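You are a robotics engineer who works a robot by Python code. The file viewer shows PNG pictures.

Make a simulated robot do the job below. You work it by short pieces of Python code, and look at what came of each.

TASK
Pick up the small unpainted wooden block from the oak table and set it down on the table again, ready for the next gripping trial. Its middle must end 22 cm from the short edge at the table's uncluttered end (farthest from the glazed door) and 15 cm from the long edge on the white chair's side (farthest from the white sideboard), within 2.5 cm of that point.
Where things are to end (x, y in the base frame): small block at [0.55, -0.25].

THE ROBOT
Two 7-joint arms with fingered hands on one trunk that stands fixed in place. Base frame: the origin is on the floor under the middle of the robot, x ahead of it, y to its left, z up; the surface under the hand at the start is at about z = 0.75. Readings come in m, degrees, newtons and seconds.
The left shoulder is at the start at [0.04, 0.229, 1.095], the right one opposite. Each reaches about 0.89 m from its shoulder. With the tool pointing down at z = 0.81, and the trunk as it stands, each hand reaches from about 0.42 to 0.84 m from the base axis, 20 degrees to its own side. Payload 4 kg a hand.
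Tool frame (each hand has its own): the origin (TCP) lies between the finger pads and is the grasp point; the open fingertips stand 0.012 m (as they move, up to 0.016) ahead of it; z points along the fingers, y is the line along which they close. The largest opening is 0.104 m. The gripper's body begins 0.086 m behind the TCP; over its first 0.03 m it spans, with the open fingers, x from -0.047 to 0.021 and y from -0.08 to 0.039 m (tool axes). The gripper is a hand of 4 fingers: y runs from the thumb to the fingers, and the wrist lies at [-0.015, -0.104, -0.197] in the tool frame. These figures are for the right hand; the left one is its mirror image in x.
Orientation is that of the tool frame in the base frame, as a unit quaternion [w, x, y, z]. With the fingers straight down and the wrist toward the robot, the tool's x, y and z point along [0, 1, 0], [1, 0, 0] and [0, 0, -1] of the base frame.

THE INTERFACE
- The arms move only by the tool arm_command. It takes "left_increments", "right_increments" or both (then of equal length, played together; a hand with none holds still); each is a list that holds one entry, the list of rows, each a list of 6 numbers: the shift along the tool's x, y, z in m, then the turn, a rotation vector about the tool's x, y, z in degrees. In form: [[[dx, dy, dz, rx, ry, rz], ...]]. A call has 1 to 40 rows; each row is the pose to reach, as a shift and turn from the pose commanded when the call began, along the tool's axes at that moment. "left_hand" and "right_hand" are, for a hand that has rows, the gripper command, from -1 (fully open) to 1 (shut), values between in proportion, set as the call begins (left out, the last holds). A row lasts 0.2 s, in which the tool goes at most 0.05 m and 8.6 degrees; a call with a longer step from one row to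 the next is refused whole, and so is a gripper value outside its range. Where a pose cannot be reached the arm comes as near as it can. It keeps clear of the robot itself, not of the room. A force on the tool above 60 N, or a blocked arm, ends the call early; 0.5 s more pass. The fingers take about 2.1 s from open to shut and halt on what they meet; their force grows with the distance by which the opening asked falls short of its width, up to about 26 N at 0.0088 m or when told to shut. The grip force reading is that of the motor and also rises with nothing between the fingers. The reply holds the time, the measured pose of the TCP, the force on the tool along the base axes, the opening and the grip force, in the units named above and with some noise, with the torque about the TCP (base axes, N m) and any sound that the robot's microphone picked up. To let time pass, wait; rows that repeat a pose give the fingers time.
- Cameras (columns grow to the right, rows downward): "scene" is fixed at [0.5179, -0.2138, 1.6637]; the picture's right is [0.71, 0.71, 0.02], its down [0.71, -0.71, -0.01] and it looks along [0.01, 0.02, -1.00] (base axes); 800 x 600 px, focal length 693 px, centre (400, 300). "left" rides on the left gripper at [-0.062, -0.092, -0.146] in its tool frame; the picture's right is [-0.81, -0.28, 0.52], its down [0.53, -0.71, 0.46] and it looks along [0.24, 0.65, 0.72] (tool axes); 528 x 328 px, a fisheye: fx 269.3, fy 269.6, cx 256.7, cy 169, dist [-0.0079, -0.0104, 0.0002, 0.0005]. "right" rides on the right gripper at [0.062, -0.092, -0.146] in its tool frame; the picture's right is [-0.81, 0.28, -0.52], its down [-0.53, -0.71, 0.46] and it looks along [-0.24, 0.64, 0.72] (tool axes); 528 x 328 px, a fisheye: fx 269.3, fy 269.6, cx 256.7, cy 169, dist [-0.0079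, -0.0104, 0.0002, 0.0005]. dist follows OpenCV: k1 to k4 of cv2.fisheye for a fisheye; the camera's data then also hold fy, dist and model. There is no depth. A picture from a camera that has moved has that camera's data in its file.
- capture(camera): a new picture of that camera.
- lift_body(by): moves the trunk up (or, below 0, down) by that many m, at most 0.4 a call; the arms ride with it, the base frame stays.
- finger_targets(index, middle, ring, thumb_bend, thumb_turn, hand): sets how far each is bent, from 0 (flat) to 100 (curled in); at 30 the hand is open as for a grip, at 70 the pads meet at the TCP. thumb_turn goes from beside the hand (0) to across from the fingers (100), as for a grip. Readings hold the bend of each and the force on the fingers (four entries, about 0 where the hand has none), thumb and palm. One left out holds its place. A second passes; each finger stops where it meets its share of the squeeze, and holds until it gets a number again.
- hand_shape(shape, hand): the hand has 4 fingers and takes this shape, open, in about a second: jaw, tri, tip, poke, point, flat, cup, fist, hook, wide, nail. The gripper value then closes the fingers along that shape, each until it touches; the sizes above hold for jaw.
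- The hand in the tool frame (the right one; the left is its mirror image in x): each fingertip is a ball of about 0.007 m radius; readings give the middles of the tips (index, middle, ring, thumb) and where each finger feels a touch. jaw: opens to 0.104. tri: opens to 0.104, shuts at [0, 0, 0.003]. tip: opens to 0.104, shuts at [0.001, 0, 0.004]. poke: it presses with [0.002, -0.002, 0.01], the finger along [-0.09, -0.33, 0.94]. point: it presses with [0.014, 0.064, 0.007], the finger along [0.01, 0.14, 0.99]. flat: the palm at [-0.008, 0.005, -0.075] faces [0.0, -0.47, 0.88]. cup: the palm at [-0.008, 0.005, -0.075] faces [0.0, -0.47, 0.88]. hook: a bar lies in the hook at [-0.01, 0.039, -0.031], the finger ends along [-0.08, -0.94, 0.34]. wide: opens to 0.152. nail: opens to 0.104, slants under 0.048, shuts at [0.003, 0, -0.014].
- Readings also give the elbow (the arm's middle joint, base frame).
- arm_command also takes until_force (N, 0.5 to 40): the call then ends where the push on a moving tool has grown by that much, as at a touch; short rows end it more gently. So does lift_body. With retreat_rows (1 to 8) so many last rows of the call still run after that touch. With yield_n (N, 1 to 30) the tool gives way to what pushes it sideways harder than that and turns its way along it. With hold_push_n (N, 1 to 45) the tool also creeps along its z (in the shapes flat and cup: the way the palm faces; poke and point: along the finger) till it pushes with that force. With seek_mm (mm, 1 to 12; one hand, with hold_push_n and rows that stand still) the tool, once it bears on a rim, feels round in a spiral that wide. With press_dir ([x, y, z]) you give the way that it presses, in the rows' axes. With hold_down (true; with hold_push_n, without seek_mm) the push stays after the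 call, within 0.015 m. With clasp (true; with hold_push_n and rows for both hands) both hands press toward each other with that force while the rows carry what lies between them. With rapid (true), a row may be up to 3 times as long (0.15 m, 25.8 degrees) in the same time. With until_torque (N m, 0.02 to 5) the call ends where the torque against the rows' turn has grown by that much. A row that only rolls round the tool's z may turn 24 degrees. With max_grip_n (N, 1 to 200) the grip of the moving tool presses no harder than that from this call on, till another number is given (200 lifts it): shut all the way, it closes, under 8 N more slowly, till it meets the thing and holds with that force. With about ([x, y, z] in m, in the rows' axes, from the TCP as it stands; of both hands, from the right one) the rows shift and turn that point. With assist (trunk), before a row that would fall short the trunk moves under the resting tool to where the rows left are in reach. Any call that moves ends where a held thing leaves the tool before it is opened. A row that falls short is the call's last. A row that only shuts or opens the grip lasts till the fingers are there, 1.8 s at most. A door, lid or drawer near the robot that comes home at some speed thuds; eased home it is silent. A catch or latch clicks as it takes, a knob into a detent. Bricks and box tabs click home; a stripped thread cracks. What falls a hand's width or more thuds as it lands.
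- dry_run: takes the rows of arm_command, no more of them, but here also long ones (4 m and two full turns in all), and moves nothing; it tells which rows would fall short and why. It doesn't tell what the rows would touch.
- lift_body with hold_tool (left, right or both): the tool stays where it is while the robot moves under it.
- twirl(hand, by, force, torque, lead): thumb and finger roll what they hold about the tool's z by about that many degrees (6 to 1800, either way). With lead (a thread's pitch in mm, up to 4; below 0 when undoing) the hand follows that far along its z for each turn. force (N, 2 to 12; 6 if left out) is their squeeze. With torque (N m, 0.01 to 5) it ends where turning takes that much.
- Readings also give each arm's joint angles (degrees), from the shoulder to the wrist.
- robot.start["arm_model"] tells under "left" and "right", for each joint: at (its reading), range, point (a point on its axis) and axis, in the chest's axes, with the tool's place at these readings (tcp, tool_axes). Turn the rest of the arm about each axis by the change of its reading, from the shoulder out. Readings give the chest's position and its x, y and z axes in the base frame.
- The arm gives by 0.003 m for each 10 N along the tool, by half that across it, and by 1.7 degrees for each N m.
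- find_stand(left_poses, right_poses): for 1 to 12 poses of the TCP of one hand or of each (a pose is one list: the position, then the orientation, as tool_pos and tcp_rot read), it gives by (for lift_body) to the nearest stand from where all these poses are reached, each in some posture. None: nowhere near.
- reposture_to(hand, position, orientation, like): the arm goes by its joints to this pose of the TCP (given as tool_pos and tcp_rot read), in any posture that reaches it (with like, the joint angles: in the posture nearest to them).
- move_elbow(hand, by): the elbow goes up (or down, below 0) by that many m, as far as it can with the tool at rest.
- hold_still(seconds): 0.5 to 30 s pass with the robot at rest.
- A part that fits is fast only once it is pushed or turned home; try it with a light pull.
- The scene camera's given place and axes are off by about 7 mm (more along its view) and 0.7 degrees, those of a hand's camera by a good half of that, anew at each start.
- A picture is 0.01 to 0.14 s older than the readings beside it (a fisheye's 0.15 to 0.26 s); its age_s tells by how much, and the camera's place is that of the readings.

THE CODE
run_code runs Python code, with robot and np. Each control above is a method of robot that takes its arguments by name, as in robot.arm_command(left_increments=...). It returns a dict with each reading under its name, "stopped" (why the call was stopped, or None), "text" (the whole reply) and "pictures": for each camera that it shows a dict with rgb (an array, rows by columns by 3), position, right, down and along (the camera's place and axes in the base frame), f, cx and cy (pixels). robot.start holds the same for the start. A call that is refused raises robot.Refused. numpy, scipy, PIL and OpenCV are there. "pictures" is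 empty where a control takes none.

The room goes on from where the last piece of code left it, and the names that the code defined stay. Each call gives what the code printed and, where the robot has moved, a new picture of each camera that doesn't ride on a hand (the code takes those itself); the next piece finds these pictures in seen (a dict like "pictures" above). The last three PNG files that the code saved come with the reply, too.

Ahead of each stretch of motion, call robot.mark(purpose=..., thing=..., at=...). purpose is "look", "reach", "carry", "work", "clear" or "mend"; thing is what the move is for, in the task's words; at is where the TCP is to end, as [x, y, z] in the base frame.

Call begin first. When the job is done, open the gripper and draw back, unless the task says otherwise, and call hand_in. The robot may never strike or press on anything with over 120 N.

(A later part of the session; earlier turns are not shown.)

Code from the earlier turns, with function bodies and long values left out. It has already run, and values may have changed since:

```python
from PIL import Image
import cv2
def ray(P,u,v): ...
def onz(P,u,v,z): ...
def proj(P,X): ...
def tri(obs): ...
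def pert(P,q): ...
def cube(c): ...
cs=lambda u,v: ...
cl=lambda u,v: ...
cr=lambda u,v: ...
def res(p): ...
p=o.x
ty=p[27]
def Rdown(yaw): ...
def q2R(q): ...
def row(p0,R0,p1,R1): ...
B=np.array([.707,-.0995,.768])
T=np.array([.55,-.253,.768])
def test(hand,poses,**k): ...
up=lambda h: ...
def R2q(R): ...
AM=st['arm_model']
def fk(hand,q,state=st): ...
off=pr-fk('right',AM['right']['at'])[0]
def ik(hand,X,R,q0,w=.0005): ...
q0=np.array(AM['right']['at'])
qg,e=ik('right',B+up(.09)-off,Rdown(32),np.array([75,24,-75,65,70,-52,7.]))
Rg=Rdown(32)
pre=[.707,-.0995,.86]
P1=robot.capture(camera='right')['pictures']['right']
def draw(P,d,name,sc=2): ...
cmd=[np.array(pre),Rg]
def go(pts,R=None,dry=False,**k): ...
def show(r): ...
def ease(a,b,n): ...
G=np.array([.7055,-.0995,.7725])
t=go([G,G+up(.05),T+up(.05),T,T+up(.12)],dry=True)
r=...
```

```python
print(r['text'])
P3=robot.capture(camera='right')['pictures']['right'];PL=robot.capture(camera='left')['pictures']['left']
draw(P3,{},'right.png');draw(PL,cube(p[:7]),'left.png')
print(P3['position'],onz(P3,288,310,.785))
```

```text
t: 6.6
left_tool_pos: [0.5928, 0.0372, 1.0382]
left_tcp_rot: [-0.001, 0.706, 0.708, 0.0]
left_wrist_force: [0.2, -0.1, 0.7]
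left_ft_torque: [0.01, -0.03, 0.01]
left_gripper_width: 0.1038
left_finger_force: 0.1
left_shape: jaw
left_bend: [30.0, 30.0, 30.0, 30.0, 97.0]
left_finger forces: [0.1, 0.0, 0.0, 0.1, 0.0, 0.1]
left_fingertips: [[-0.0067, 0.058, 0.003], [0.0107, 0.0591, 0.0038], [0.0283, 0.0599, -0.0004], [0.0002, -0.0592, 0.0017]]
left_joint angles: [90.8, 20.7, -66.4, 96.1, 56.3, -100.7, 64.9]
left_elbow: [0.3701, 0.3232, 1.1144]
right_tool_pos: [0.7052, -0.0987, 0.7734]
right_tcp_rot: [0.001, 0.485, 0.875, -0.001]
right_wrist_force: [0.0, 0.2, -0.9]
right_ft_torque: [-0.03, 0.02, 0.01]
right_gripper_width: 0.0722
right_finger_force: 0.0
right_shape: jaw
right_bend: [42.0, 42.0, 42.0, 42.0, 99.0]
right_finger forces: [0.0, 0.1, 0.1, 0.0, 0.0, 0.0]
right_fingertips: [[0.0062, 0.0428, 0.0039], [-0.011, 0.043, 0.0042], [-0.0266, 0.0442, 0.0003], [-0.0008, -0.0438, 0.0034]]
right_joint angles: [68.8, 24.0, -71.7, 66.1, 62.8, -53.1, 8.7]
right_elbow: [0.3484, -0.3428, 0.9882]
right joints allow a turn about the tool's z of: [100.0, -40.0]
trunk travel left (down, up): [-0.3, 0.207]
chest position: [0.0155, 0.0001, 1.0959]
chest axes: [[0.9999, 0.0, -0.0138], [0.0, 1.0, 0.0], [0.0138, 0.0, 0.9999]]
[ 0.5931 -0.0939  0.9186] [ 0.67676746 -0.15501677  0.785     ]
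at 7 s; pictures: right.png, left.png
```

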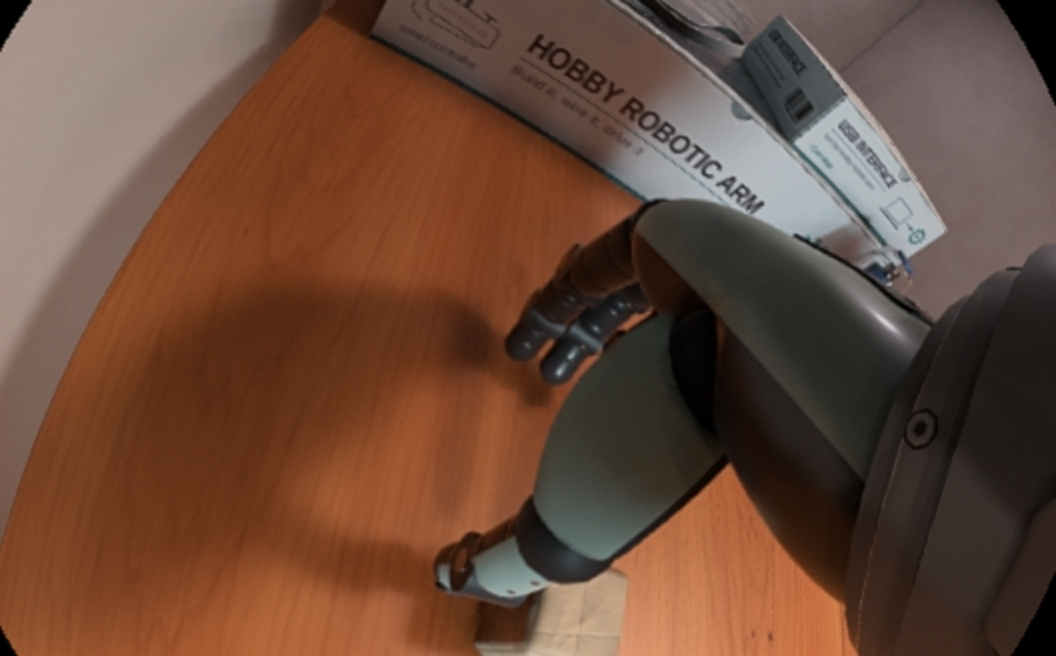

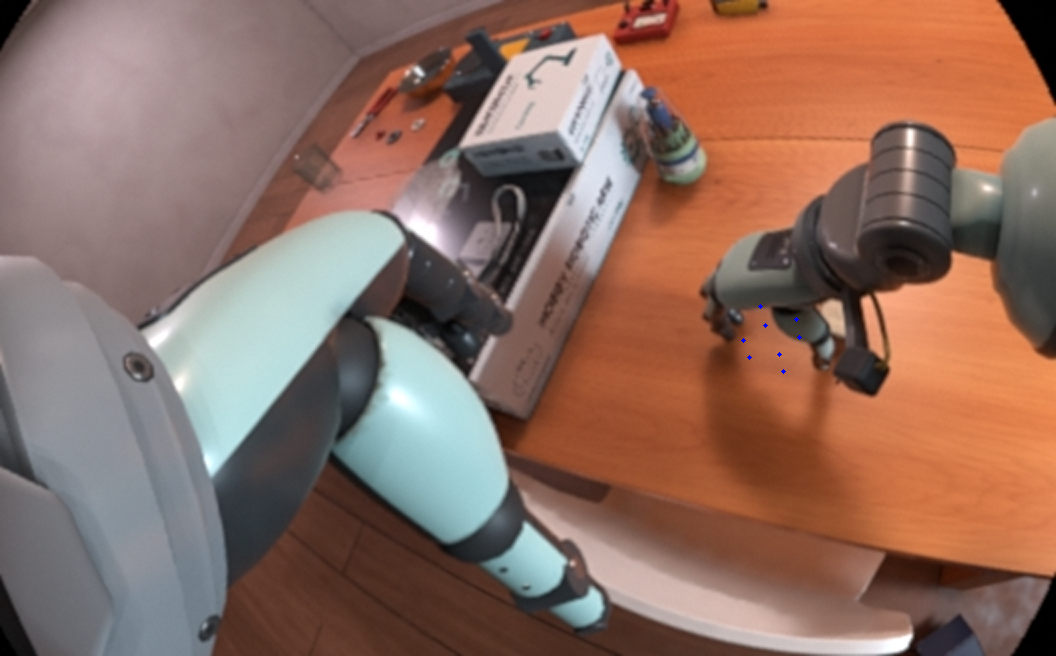

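```python
Image.fromarray(P3['rgb'][258:328,220:330]).resize((1100,700),Image.BICUBIC).save('right.png')
Image.fromarray(PL['rgb'][135:195,385:445]).resize((900,900),Image.BICUBIC).save('left.png')
for uv in [(313.5,287),(309,327),(272,293),(263,322),(238,322),(240,301)]:
    print(uv,onz(P3,*uv,.784).round(4),onz(P3,*uv,.751).round(4))
```

```text
(313.5, 287) [ 0.7041 -0.1576  0.784 ] [ 0.7313 -0.1732  0.751 ]
(309, 327) [ 0.6827 -0.1752  0.784 ] [ 0.7047 -0.1952  0.751 ]
(272, 293) [ 0.6751 -0.14    0.784 ] [ 0.6951 -0.1513  0.751 ]
(263, 322) [ 0.6589 -0.1497  0.784 ] [ 0.6751 -0.1633  0.751 ]
(238, 322) [ 0.6466 -0.1396  0.784 ] [ 0.6597 -0.1509  0.751 ]
(240, 301) [ 0.655 -0.131  0.784] [ 0.6702 -0.1401  0.751 ]
at 7 s; pictures: right.png, left.png
```

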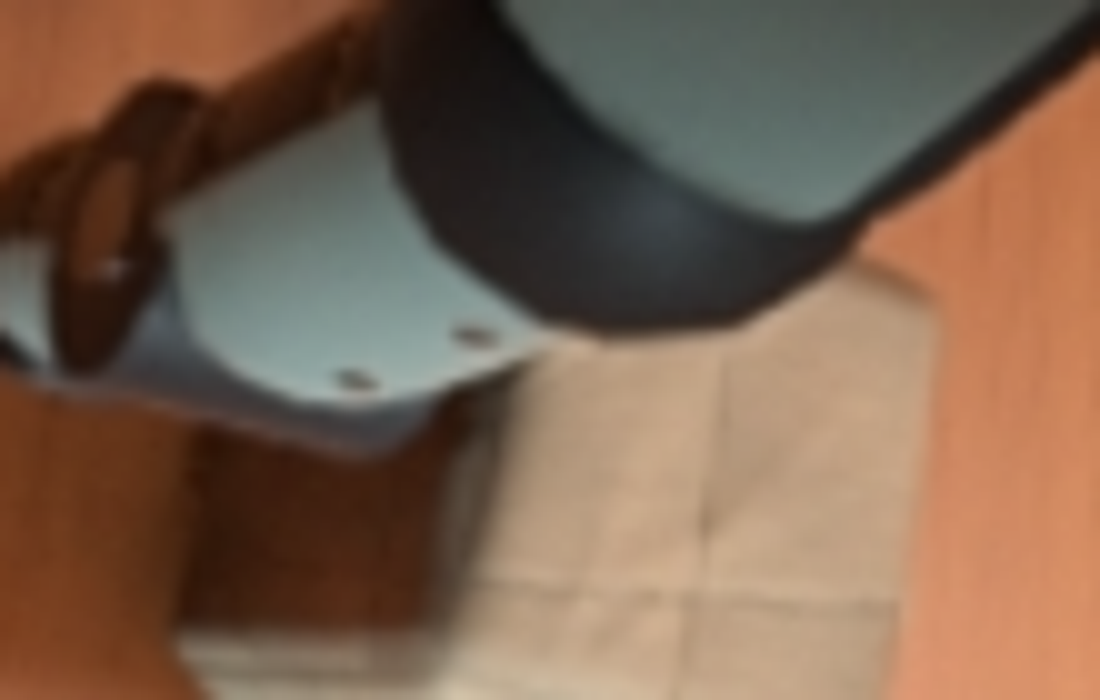

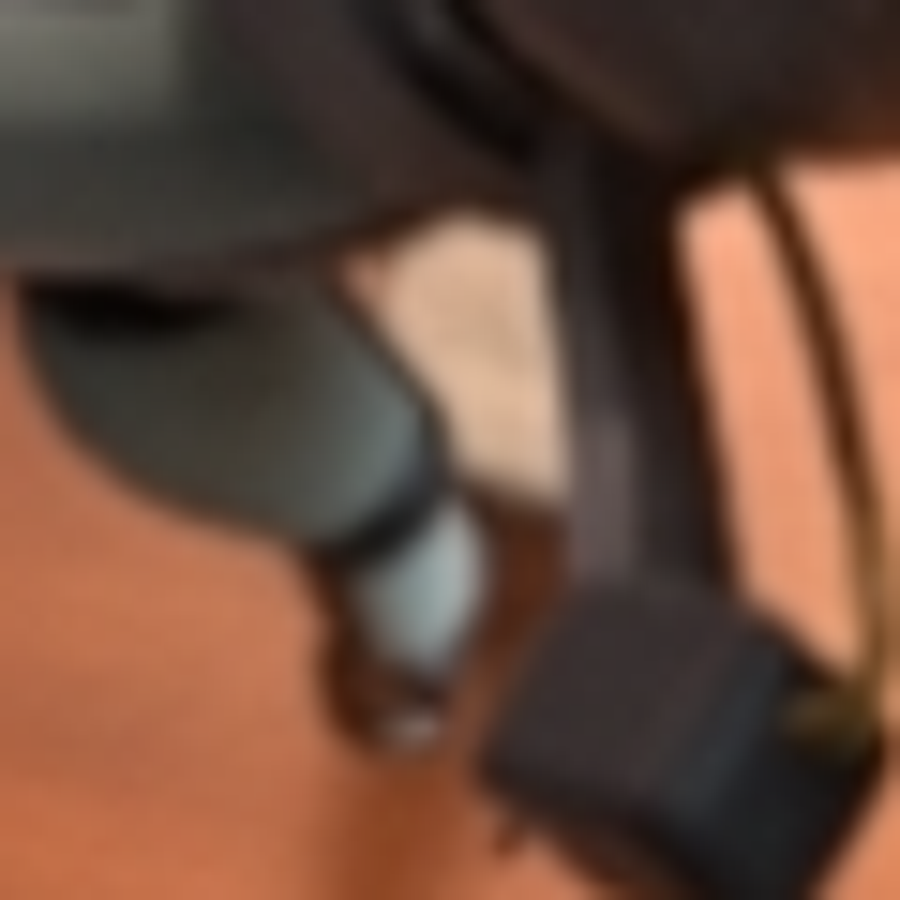

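```python
def gop(poses,dry=False,**k):
    rows=[row(cmd[0],cmd[1],x,R) for x,R in poses]
    if dry: return robot.dry_run(right_increments=[rows])['text']
    r=robot.arm_command(right_increments=[rows],**k)
    if r['stopped'] is None: cmd[0]=np.array(poses[-1][0],float);cmd[1]=poses[-1][1]
    return r
N=np.array([.6805,-.1545,.7725])
path=[]
for s,z in [(0,.781),(0,.798),(.08,.815),(.35,.826),(.7,.829),(.92,.827),(1,.824)]:
    x=G+(N-G)*s;x[2]=z;path.append((x,Rdown(32+7*s)))
t=gop(path+[(N,Rdown(39)),(T+up(.05),Rdown(39)),(T,Rdown(39))],dry=True);print(t)
if t.startswith('every'):
    robot.mark(purpose='mend',thing='small wooden block',at=[float(v) for v in N])
    r=gop(path,right_hand=-0.7);show(r)
    P4=robot.capture(camera='right')['pictures']['right']
    c2=np.r_[N[:2],p[2:6],np.radians(39)]
    draw(P4,cube(c2),'right.png')
```

```text
every row is in reach
right fingertips at the last pose, as now bent (base frame): [[0.58, -0.221, 0.764], [0.59, -0.235, 0.764], [0.601, -0.246, 0.768], [0.516, -0.281, 0.765]]
{'stopped': None, 't': 8.4, 'right_tool_pos': [0.6802, -0.1571, 0.8262], 'right_tcp_rot': [-0.001, 0.431, 0.902, 0.001], 'right_wrist_force': [-0.3, 0.3, 0.9], 'right_ft_torque': [0.0, 0.02, 0.03], 'right_gripper_width': 0.0877, 'right_finger_force': 0.1, 'right_shape': 'jaw', 'right_bend': [36.0, 36.0, 36.0, 36.0, 98.0], 'right_finger forces': [0.0, 0.1, 0.0, 0.0, 0.0, 0.0], 'right_fingertips': [[0.0066, 0.0513, 0.0037], [-0.0107, 0.0507, 0.0032], [-0.0263, 0.0517, -0.0009], [-0.0004, -0.0519, 0.0031]], 'right_joint angles': [70.9, 34.5, -68.5, 75.8, 73.0, -58.3, -1.9], 'right_elbow': [0.3291, -0.3995, 1.0086], "right joints allow a turn about the tool's z of": [130.0, -50.0]}
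at 8 s; pictures: scene, right.png
```

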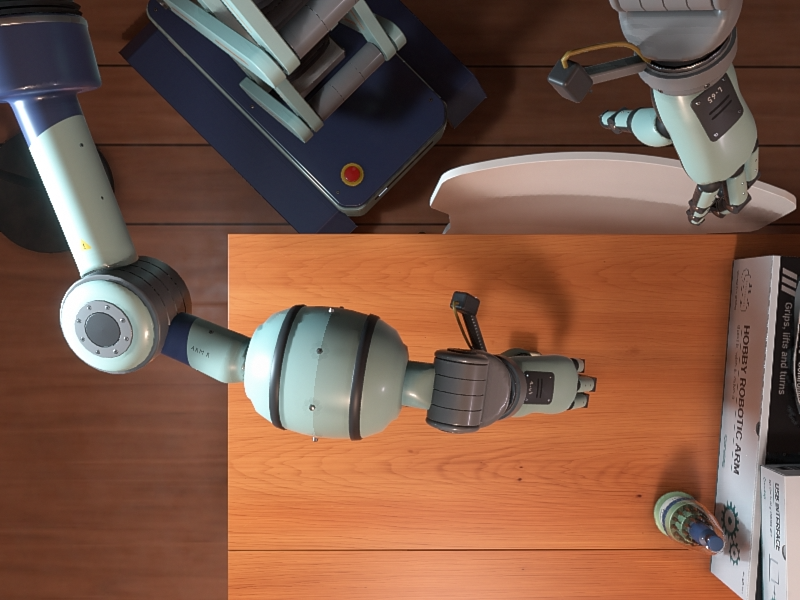

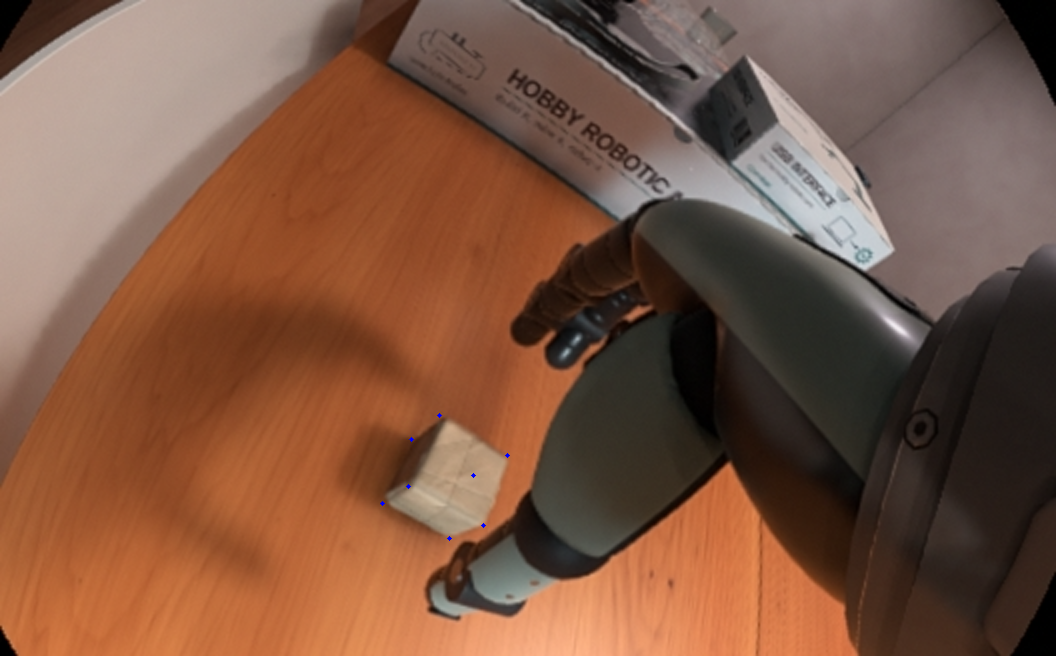

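```python
N=np.array([.681,-.1555,.7715])
robot.mark(purpose='reach',thing='small wooden block',at=[float(v) for v in N])
r=go(ease(cmd[0],N,5),right_hand=-0.4);show(r)
P5=robot.capture(camera='right')['pictures']['right'];draw(P5,cube(c2),'right.png')
```

```text
{'stopped': None, 't': 9.9, 'right_tool_pos': [0.682, -0.1552, 0.7701], 'right_tcp_rot': [-0.001, 0.431, 0.902, 0.0], 'right_wrist_force': [-0.4, 0.2, -0.2], 'right_ft_torque': [-0.03, -0.01, 0.01], 'right_gripper_width': 0.0731, 'right_finger_force': 0.1, 'right_shape': 'jaw', 'right_bend': [42.0, 42.0, 42.0, 42.0, 99.0], 'right_finger forces': [0.0, 0.0, 0.0, 0.0, 0.0, 0.1], 'right_fingertips': [[0.0067, 0.0424, 0.0041], [-0.0112, 0.043, 0.0039], [-0.0263, 0.0442, 0.0004], [0.0, -0.0442, 0.0029]], 'right_joint angles': [67.5, 33.3, -70.9, 72.2, 72.4, -52.6, -4.0], 'right_elbow': [0.3271, -0.3953, 0.9846], "right joints allow a turn about the tool's z of": [120.0, -40.0]}
at 10 s; pictures: scene, right.png
```

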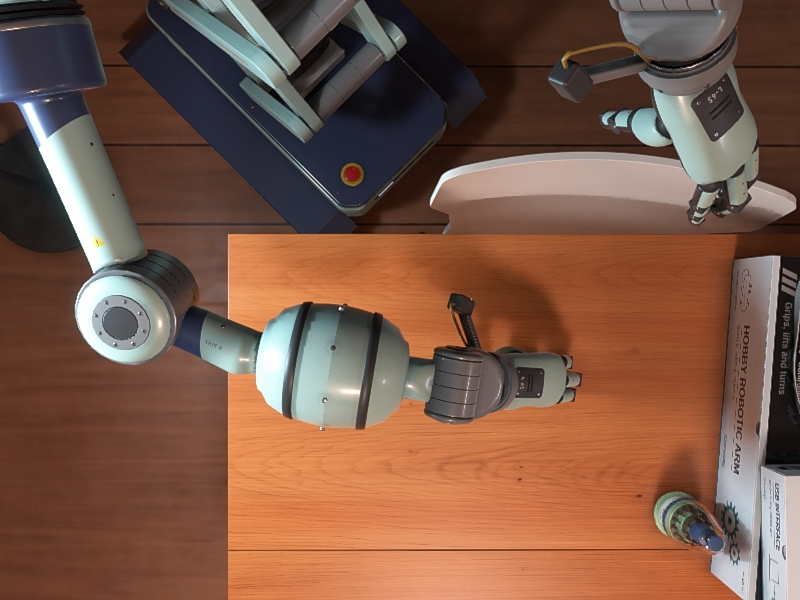

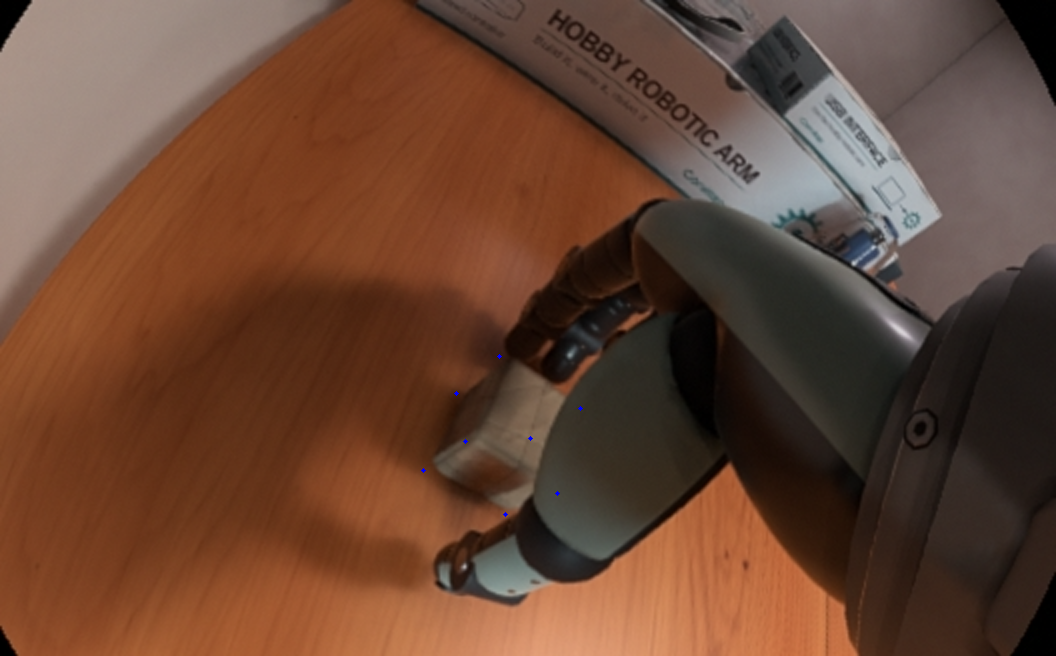

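```python
r=go([cmd[0]],right_hand=1,max_grip_n=12);show(r)
P6=robot.capture(camera='right')['pictures']['right'];draw(P6,cube(c2),'right.png')
```

```text
{'stopped': None, 't': 12.1, 'right_tool_pos': [0.6824, -0.1555, 0.7705], 'right_tcp_rot': [-0.001, 0.432, 0.902, 0.0], 'right_wrist_force': [0.1, -0.2, 0.5], 'right_mean force': [0.02, -0.2, 0.1], 'right_ft_torque': [0.0, 0.01, 0.02], 'right_gripper_width': 0.0298, 'right_finger_force': 12.2, 'right_shape': 'jaw', 'right_bend': [59.0, 59.0, 64.0, 56.0, 100.0], 'right_finger forces': [6.8, 3.9, 0.0, 0.0, 10.7, 0.0], 'right_fingertips': [[0.0058, 0.0219, 0.0046], [-0.0111, 0.0204, 0.0036], [-0.0263, 0.0145, -0.0006], [-0.0004, -0.0247, 0.0032]], 'right_touch': [[0.0068, 0.0162, 0.0046], [-0.0112, 0.0155, 0.0044], None, [0.0004, -0.0202, 0.0033]], 'right_joint angles': [67.6, 33.2, -70.9, 72.1, 72.5, -52.6, -4.1], 'right_elbow': [0.3271, -0.3953, 0.9846], "right joints allow a turn about the tool's z of": [120.0, -40.0]}
at 12 s; pictures: scene, right.png
```

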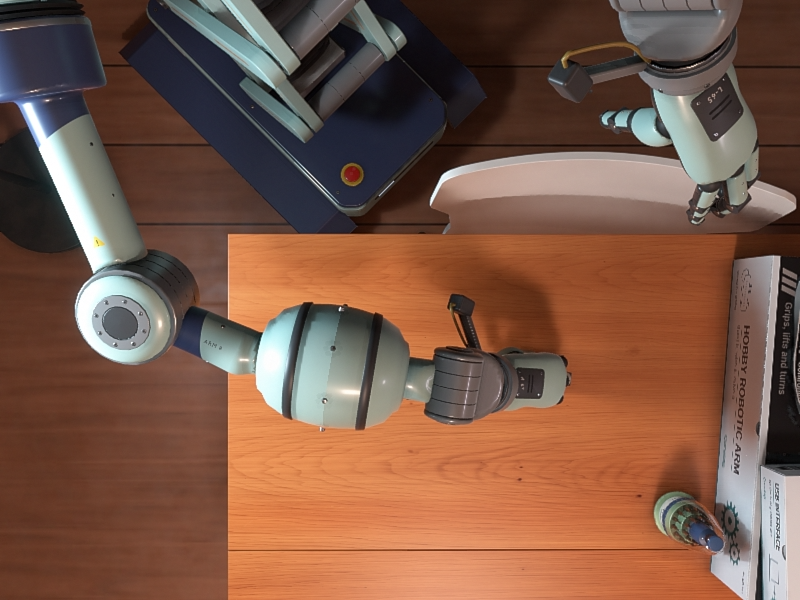

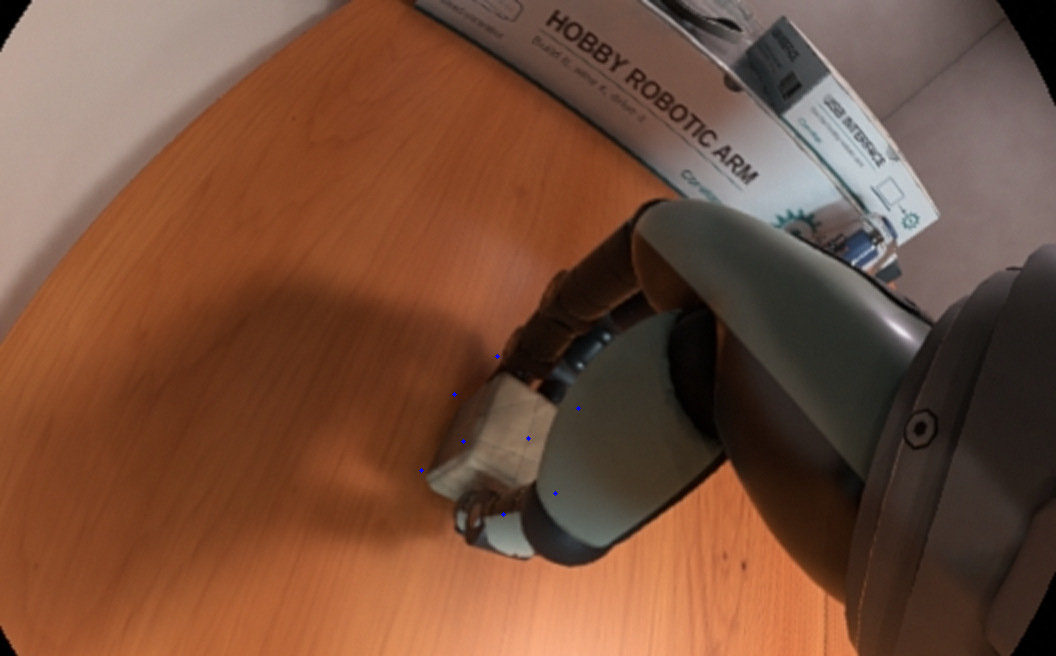

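```python
TT=np.array([.5505,-.2505,.7715])
robot.mark(purpose='carry',thing='small wooden block',at=[float(v) for v in TT])
path=[]
for s,h in [(0,.007),(.02,.023),(.11,.040),(.27,.051),(.48,.055),(.69,.051),(.86,.041),(.96,.028),(1,.016),(1,.009)]:
    path.append(N+(TT-N)*s+up(h))
t=go(path+[TT],dry=True);print(t)
if t.startswith('every'):
    r=go(path);show(r)
    P7=robot.capture(camera='right')['pictures']['right'];draw(P7,cube(np.r_[.55,-.253,p[2:6],np.radians(39)]),'right.png')
```

```text
every row is in reach
right fingertips at the last pose, as now bent (base frame): [[0.563, -0.233, 0.768], [0.574, -0.246, 0.768], [0.579, -0.262, 0.772], [0.531, -0.266, 0.769]]
{'stopped': None, 't': 14.5, 'right_tool_pos': [0.551, -0.249, 0.7799], 'right_tcp_rot': [-0.001, 0.432, 0.902, 0.0], 'right_wrist_force': [-0.2, 0.1, 0.5], 'right_ft_torque': [0.01, 0.01, -0.03], 'right_gripper_width': 0.0285, 'right_finger_force': 11.5, 'right_shape': 'jaw', 'right_bend': [60.0, 60.0, 65.0, 56.0, 100.0], 'right_finger forces': [7.2, 4.1, 0.0, 0.1, 11.3, 0.0], 'right_fingertips': [[0.0048, 0.0204, 0.0039], [-0.0113, 0.0203, 0.0036], [-0.0275, 0.0142, -0.0005], [0.0004, -0.0257, 0.0027]], 'right_touch': [[0.0047, 0.0157, 0.004], [-0.0112, 0.016, 0.0037], None, [0.0003, -0.0198, 0.0028]], 'right_joint angles': [59.3, 60.8, -69.0, 105.0, 71.7, -50.3, 3.8], 'right_elbow': [0.2124, -0.5175, 1.004], "right joints allow a turn about the tool's z of": [160.0, -160.0]}
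at 15 s; pictures: scene, right.png
```

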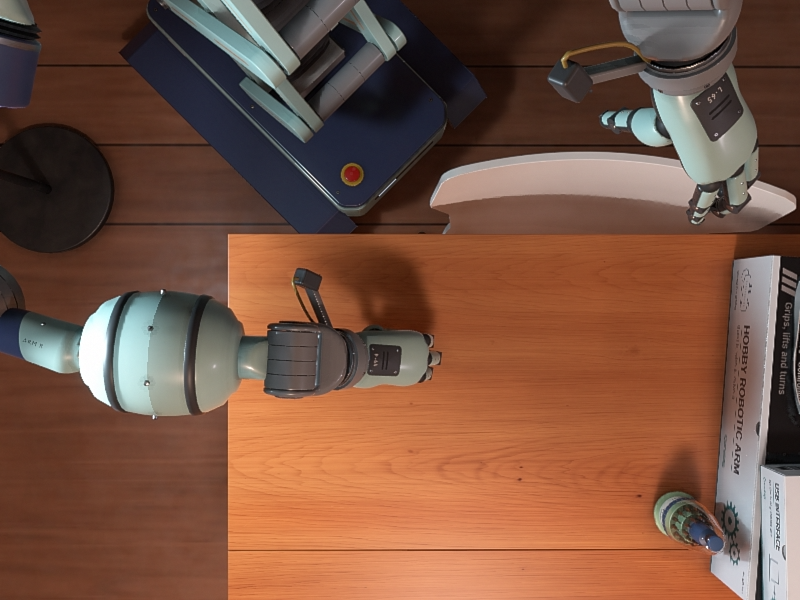

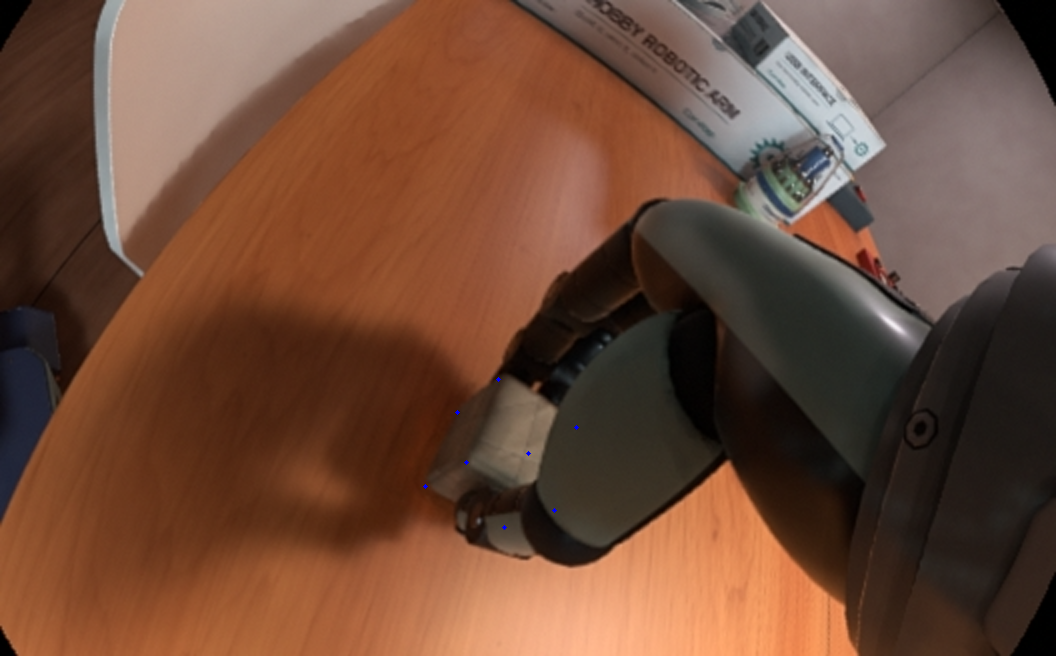

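```python
r=go([TT+up(h) for h in (.005,.002,0,-.002,-.004)],until_force=2.5);show(r)
```

```text
{'stopped': "stopped in row 5 (right hand): the force on the tool changed by as much as was asked; the commanded pose now lies on the row's line, as far along as the tool got", 't': 16.2, 'right_tool_pos': [0.5505, -0.2507, 0.7719], 'right_tcp_rot': [-0.001, 0.43, 0.903, 0.0], 'right_wrist_force': [0.4, -0.3, 0.0], 'right_ft_torque': [-0.02, -0.04, 0.02], 'right_gripper_width': 0.0283, 'right_finger_force': 11.2, 'right_shape': 'jaw', 'right_bend': [60.0, 60.0, 65.0, 56.0, 100.0], 'right_finger forces': [7.4, 4.2, 0.0, 0.0, 11.7, 0.0], 'right_fingertips': [[0.0048, 0.0204, 0.0039], [-0.0113, 0.0203, 0.0036], [-0.0275, 0.0142, -0.0005], [0.0004, -0.0257, 0.0027]], 'right_touch': [[0.0049, 0.0157, 0.0038], [-0.0108, 0.0153, 0.0041], None, [0.0004, -0.0199, 0.0038]], 'right_joint angles': [58.4, 60.5, -69.2, 104.4, 71.2, -49.3, 3.4], 'right_elbow': [0.2116, -0.5148, 1.0021], "right joints allow a turn about the tool's z of": [160.0, -160.0]}
at 16 s; pictures: scene
```

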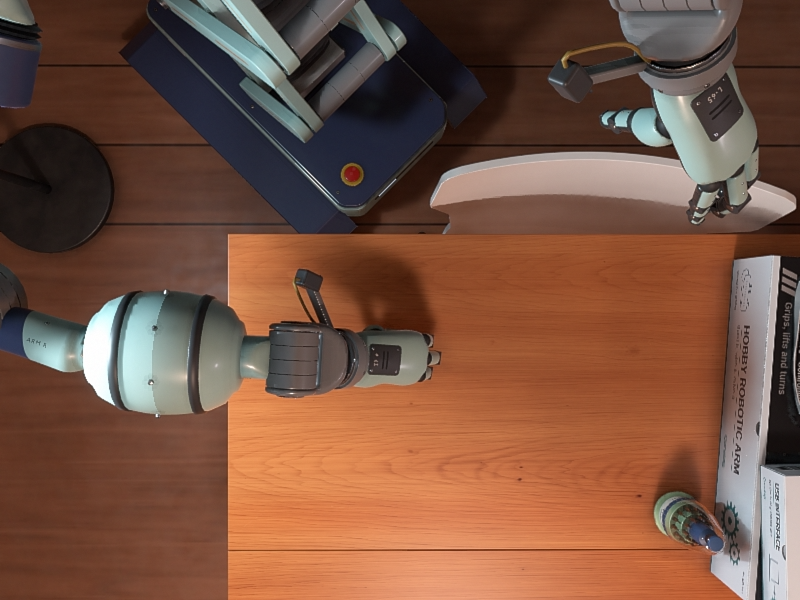

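```python
cmd[0]=np.array(r['right_tool_pos'])
E=np.array([.485,-.345,.90])
robot.mark(purpose='clear',thing='small wooden block',at=[float(v) for v in E])
a=cmd[0].copy()
path=[]
for s,z in [(0,.780),(0,.800),(.05,.828),(.22,.856),(.48,.878),(.75,.892),(.93,.898),(1,.90)]:
    x=a+(E-a)*s;x[2]=z;path.append(x)
t=go(path,dry=True);print(t)
if t.startswith('every'):
    r=go([a],right_hand=-0.6);show(r)
    if r['stopped'] is None and r['right_gripper_width']>.06:
        r=go(path,right_hand=-1);show(r)
        P8=robot.capture(camera='right')['pictures']['right'];draw(P8,cube(np.r_[.55,-.253,p[2:6],np.radians(39)]),'right.png')
```

```text
every row is in reach
right fingertips at the last pose, as now bent (base frame): [[0.498, -0.328, 0.895], [0.508, -0.341, 0.895], [0.513, -0.357, 0.899], [0.465, -0.361, 0.896]]
{'stopped': None, 't': 17.9, 'right_tool_pos': [0.5506, -0.2508, 0.7716], 'right_tcp_rot': [-0.001, 0.432, 0.902, 0.0], 'right_wrist_force': [-0.1, -0.8, 0.5], 'right_mean force': [0.08, 0.09, 0.24], 'right_ft_torque': [0.02, -0.01, 0.03], 'right_gripper_width': 0.0856, 'right_finger_force': 0.0, 'right_shape': 'jaw', 'right_bend': [38.0, 38.0, 38.0, 37.0, 99.0], 'right_finger forces': [0.1, 0.1, 0.0, 0.0, 0.0, 0.1], 'right_fingertips': [[0.0053, 0.0477, 0.0051], [-0.012, 0.0473, 0.0043], [-0.0275, 0.0496, 0.0018], [0.0001, -0.0496, 0.0037]], 'right_joint angles': [58.4, 60.5, -69.2, 104.3, 71.2, -49.3, 3.4], 'right_elbow': [0.2116, -0.5148, 1.0021], "right joints allow a turn about the tool's z of": [160.0, -160.0]}
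{'stopped': None, 't': 20.1, 'right_tool_pos': [0.483, -0.3427, 0.9017], 'right_tcp_rot': [-0.001, 0.432, 0.902, 0.0], 'right_wrist_force': [0.6, 0.3, -0.7], 'right_ft_torque': [0.03, -0.01, 0.04], 'right_gripper_width': 0.0955, 'right_finger_force': 0.1, 'right_shape': 'jaw', 'right_bend': [31.0, 30.0, 30.0, 35.0, 97.0], 'right_finger forces': [0.0, 0.1, 0.0, 0.0, 0.0, 0.0], 'right_fingertips': [[0.0065, 0.057, 0.0027], [-0.0105, 0.0592, 0.0027], [-0.0268, 0.0591, 0.0003], [0.0004, -0.0592, 0.001]], 'right_joint angles': [63.6, 81.3, -59.5, 115.3, 92.3, -58.3, -7.1], 'right_elbow': [0.1154, -0.5635, 1.0739], "right joints allow a turn about the tool's z of": [160.0, -170.0]}
at 20 s; pictures: scene, right.png
```

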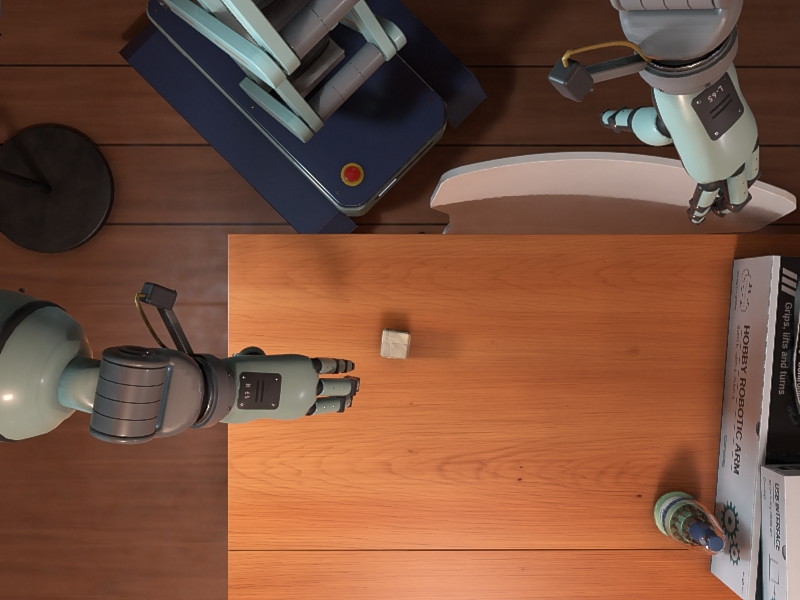

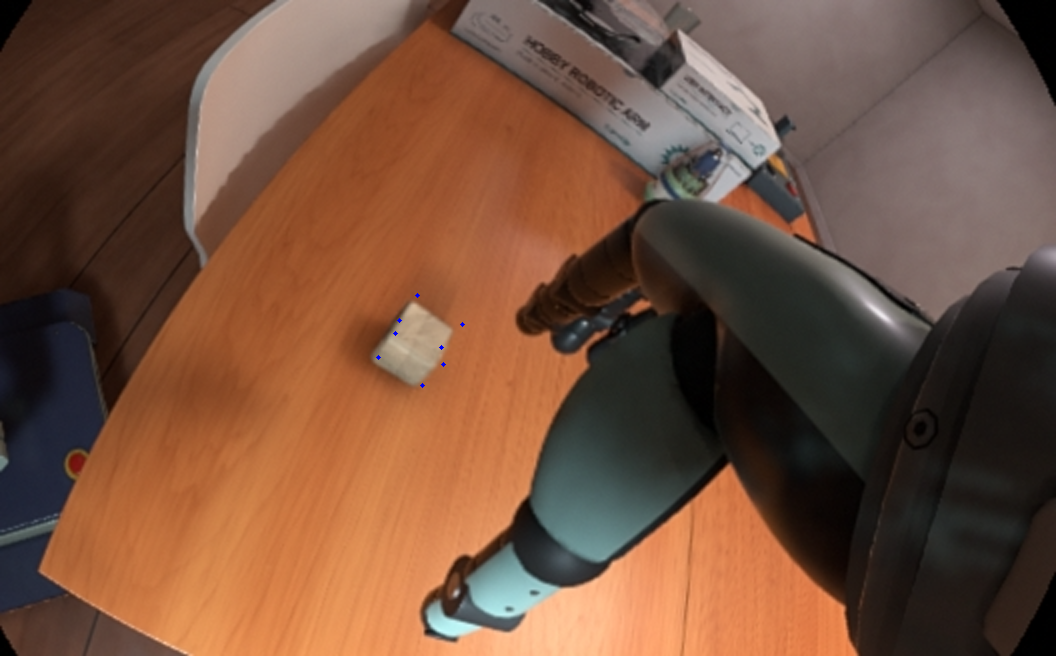

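```python
Sc=pert(robot.capture(camera='scene')['pictures']['scene'],p[7:13])
c=onz(Sc,395,343.5,.783);k=onz(Sc,228,234,.751);d=(c-k)[:2]
print(c,'from short edge',d@[np.cos(ty),np.sin(ty)],'from long edge',d@[np.sin(ty),-np.cos(ty)])
print(onz(P8,210,166,.783))
```

```text
[ 0.54562889 -0.25143275  0.783     ] from short edge 0.21967070226748925 from long edge 0.14297210188710463
[ 0.5433719  -0.25358883  0.783     ]
at 22 s; pictures: none, as the robot has not moved
```

Request:
hand_in()

```text
Handed in.
```

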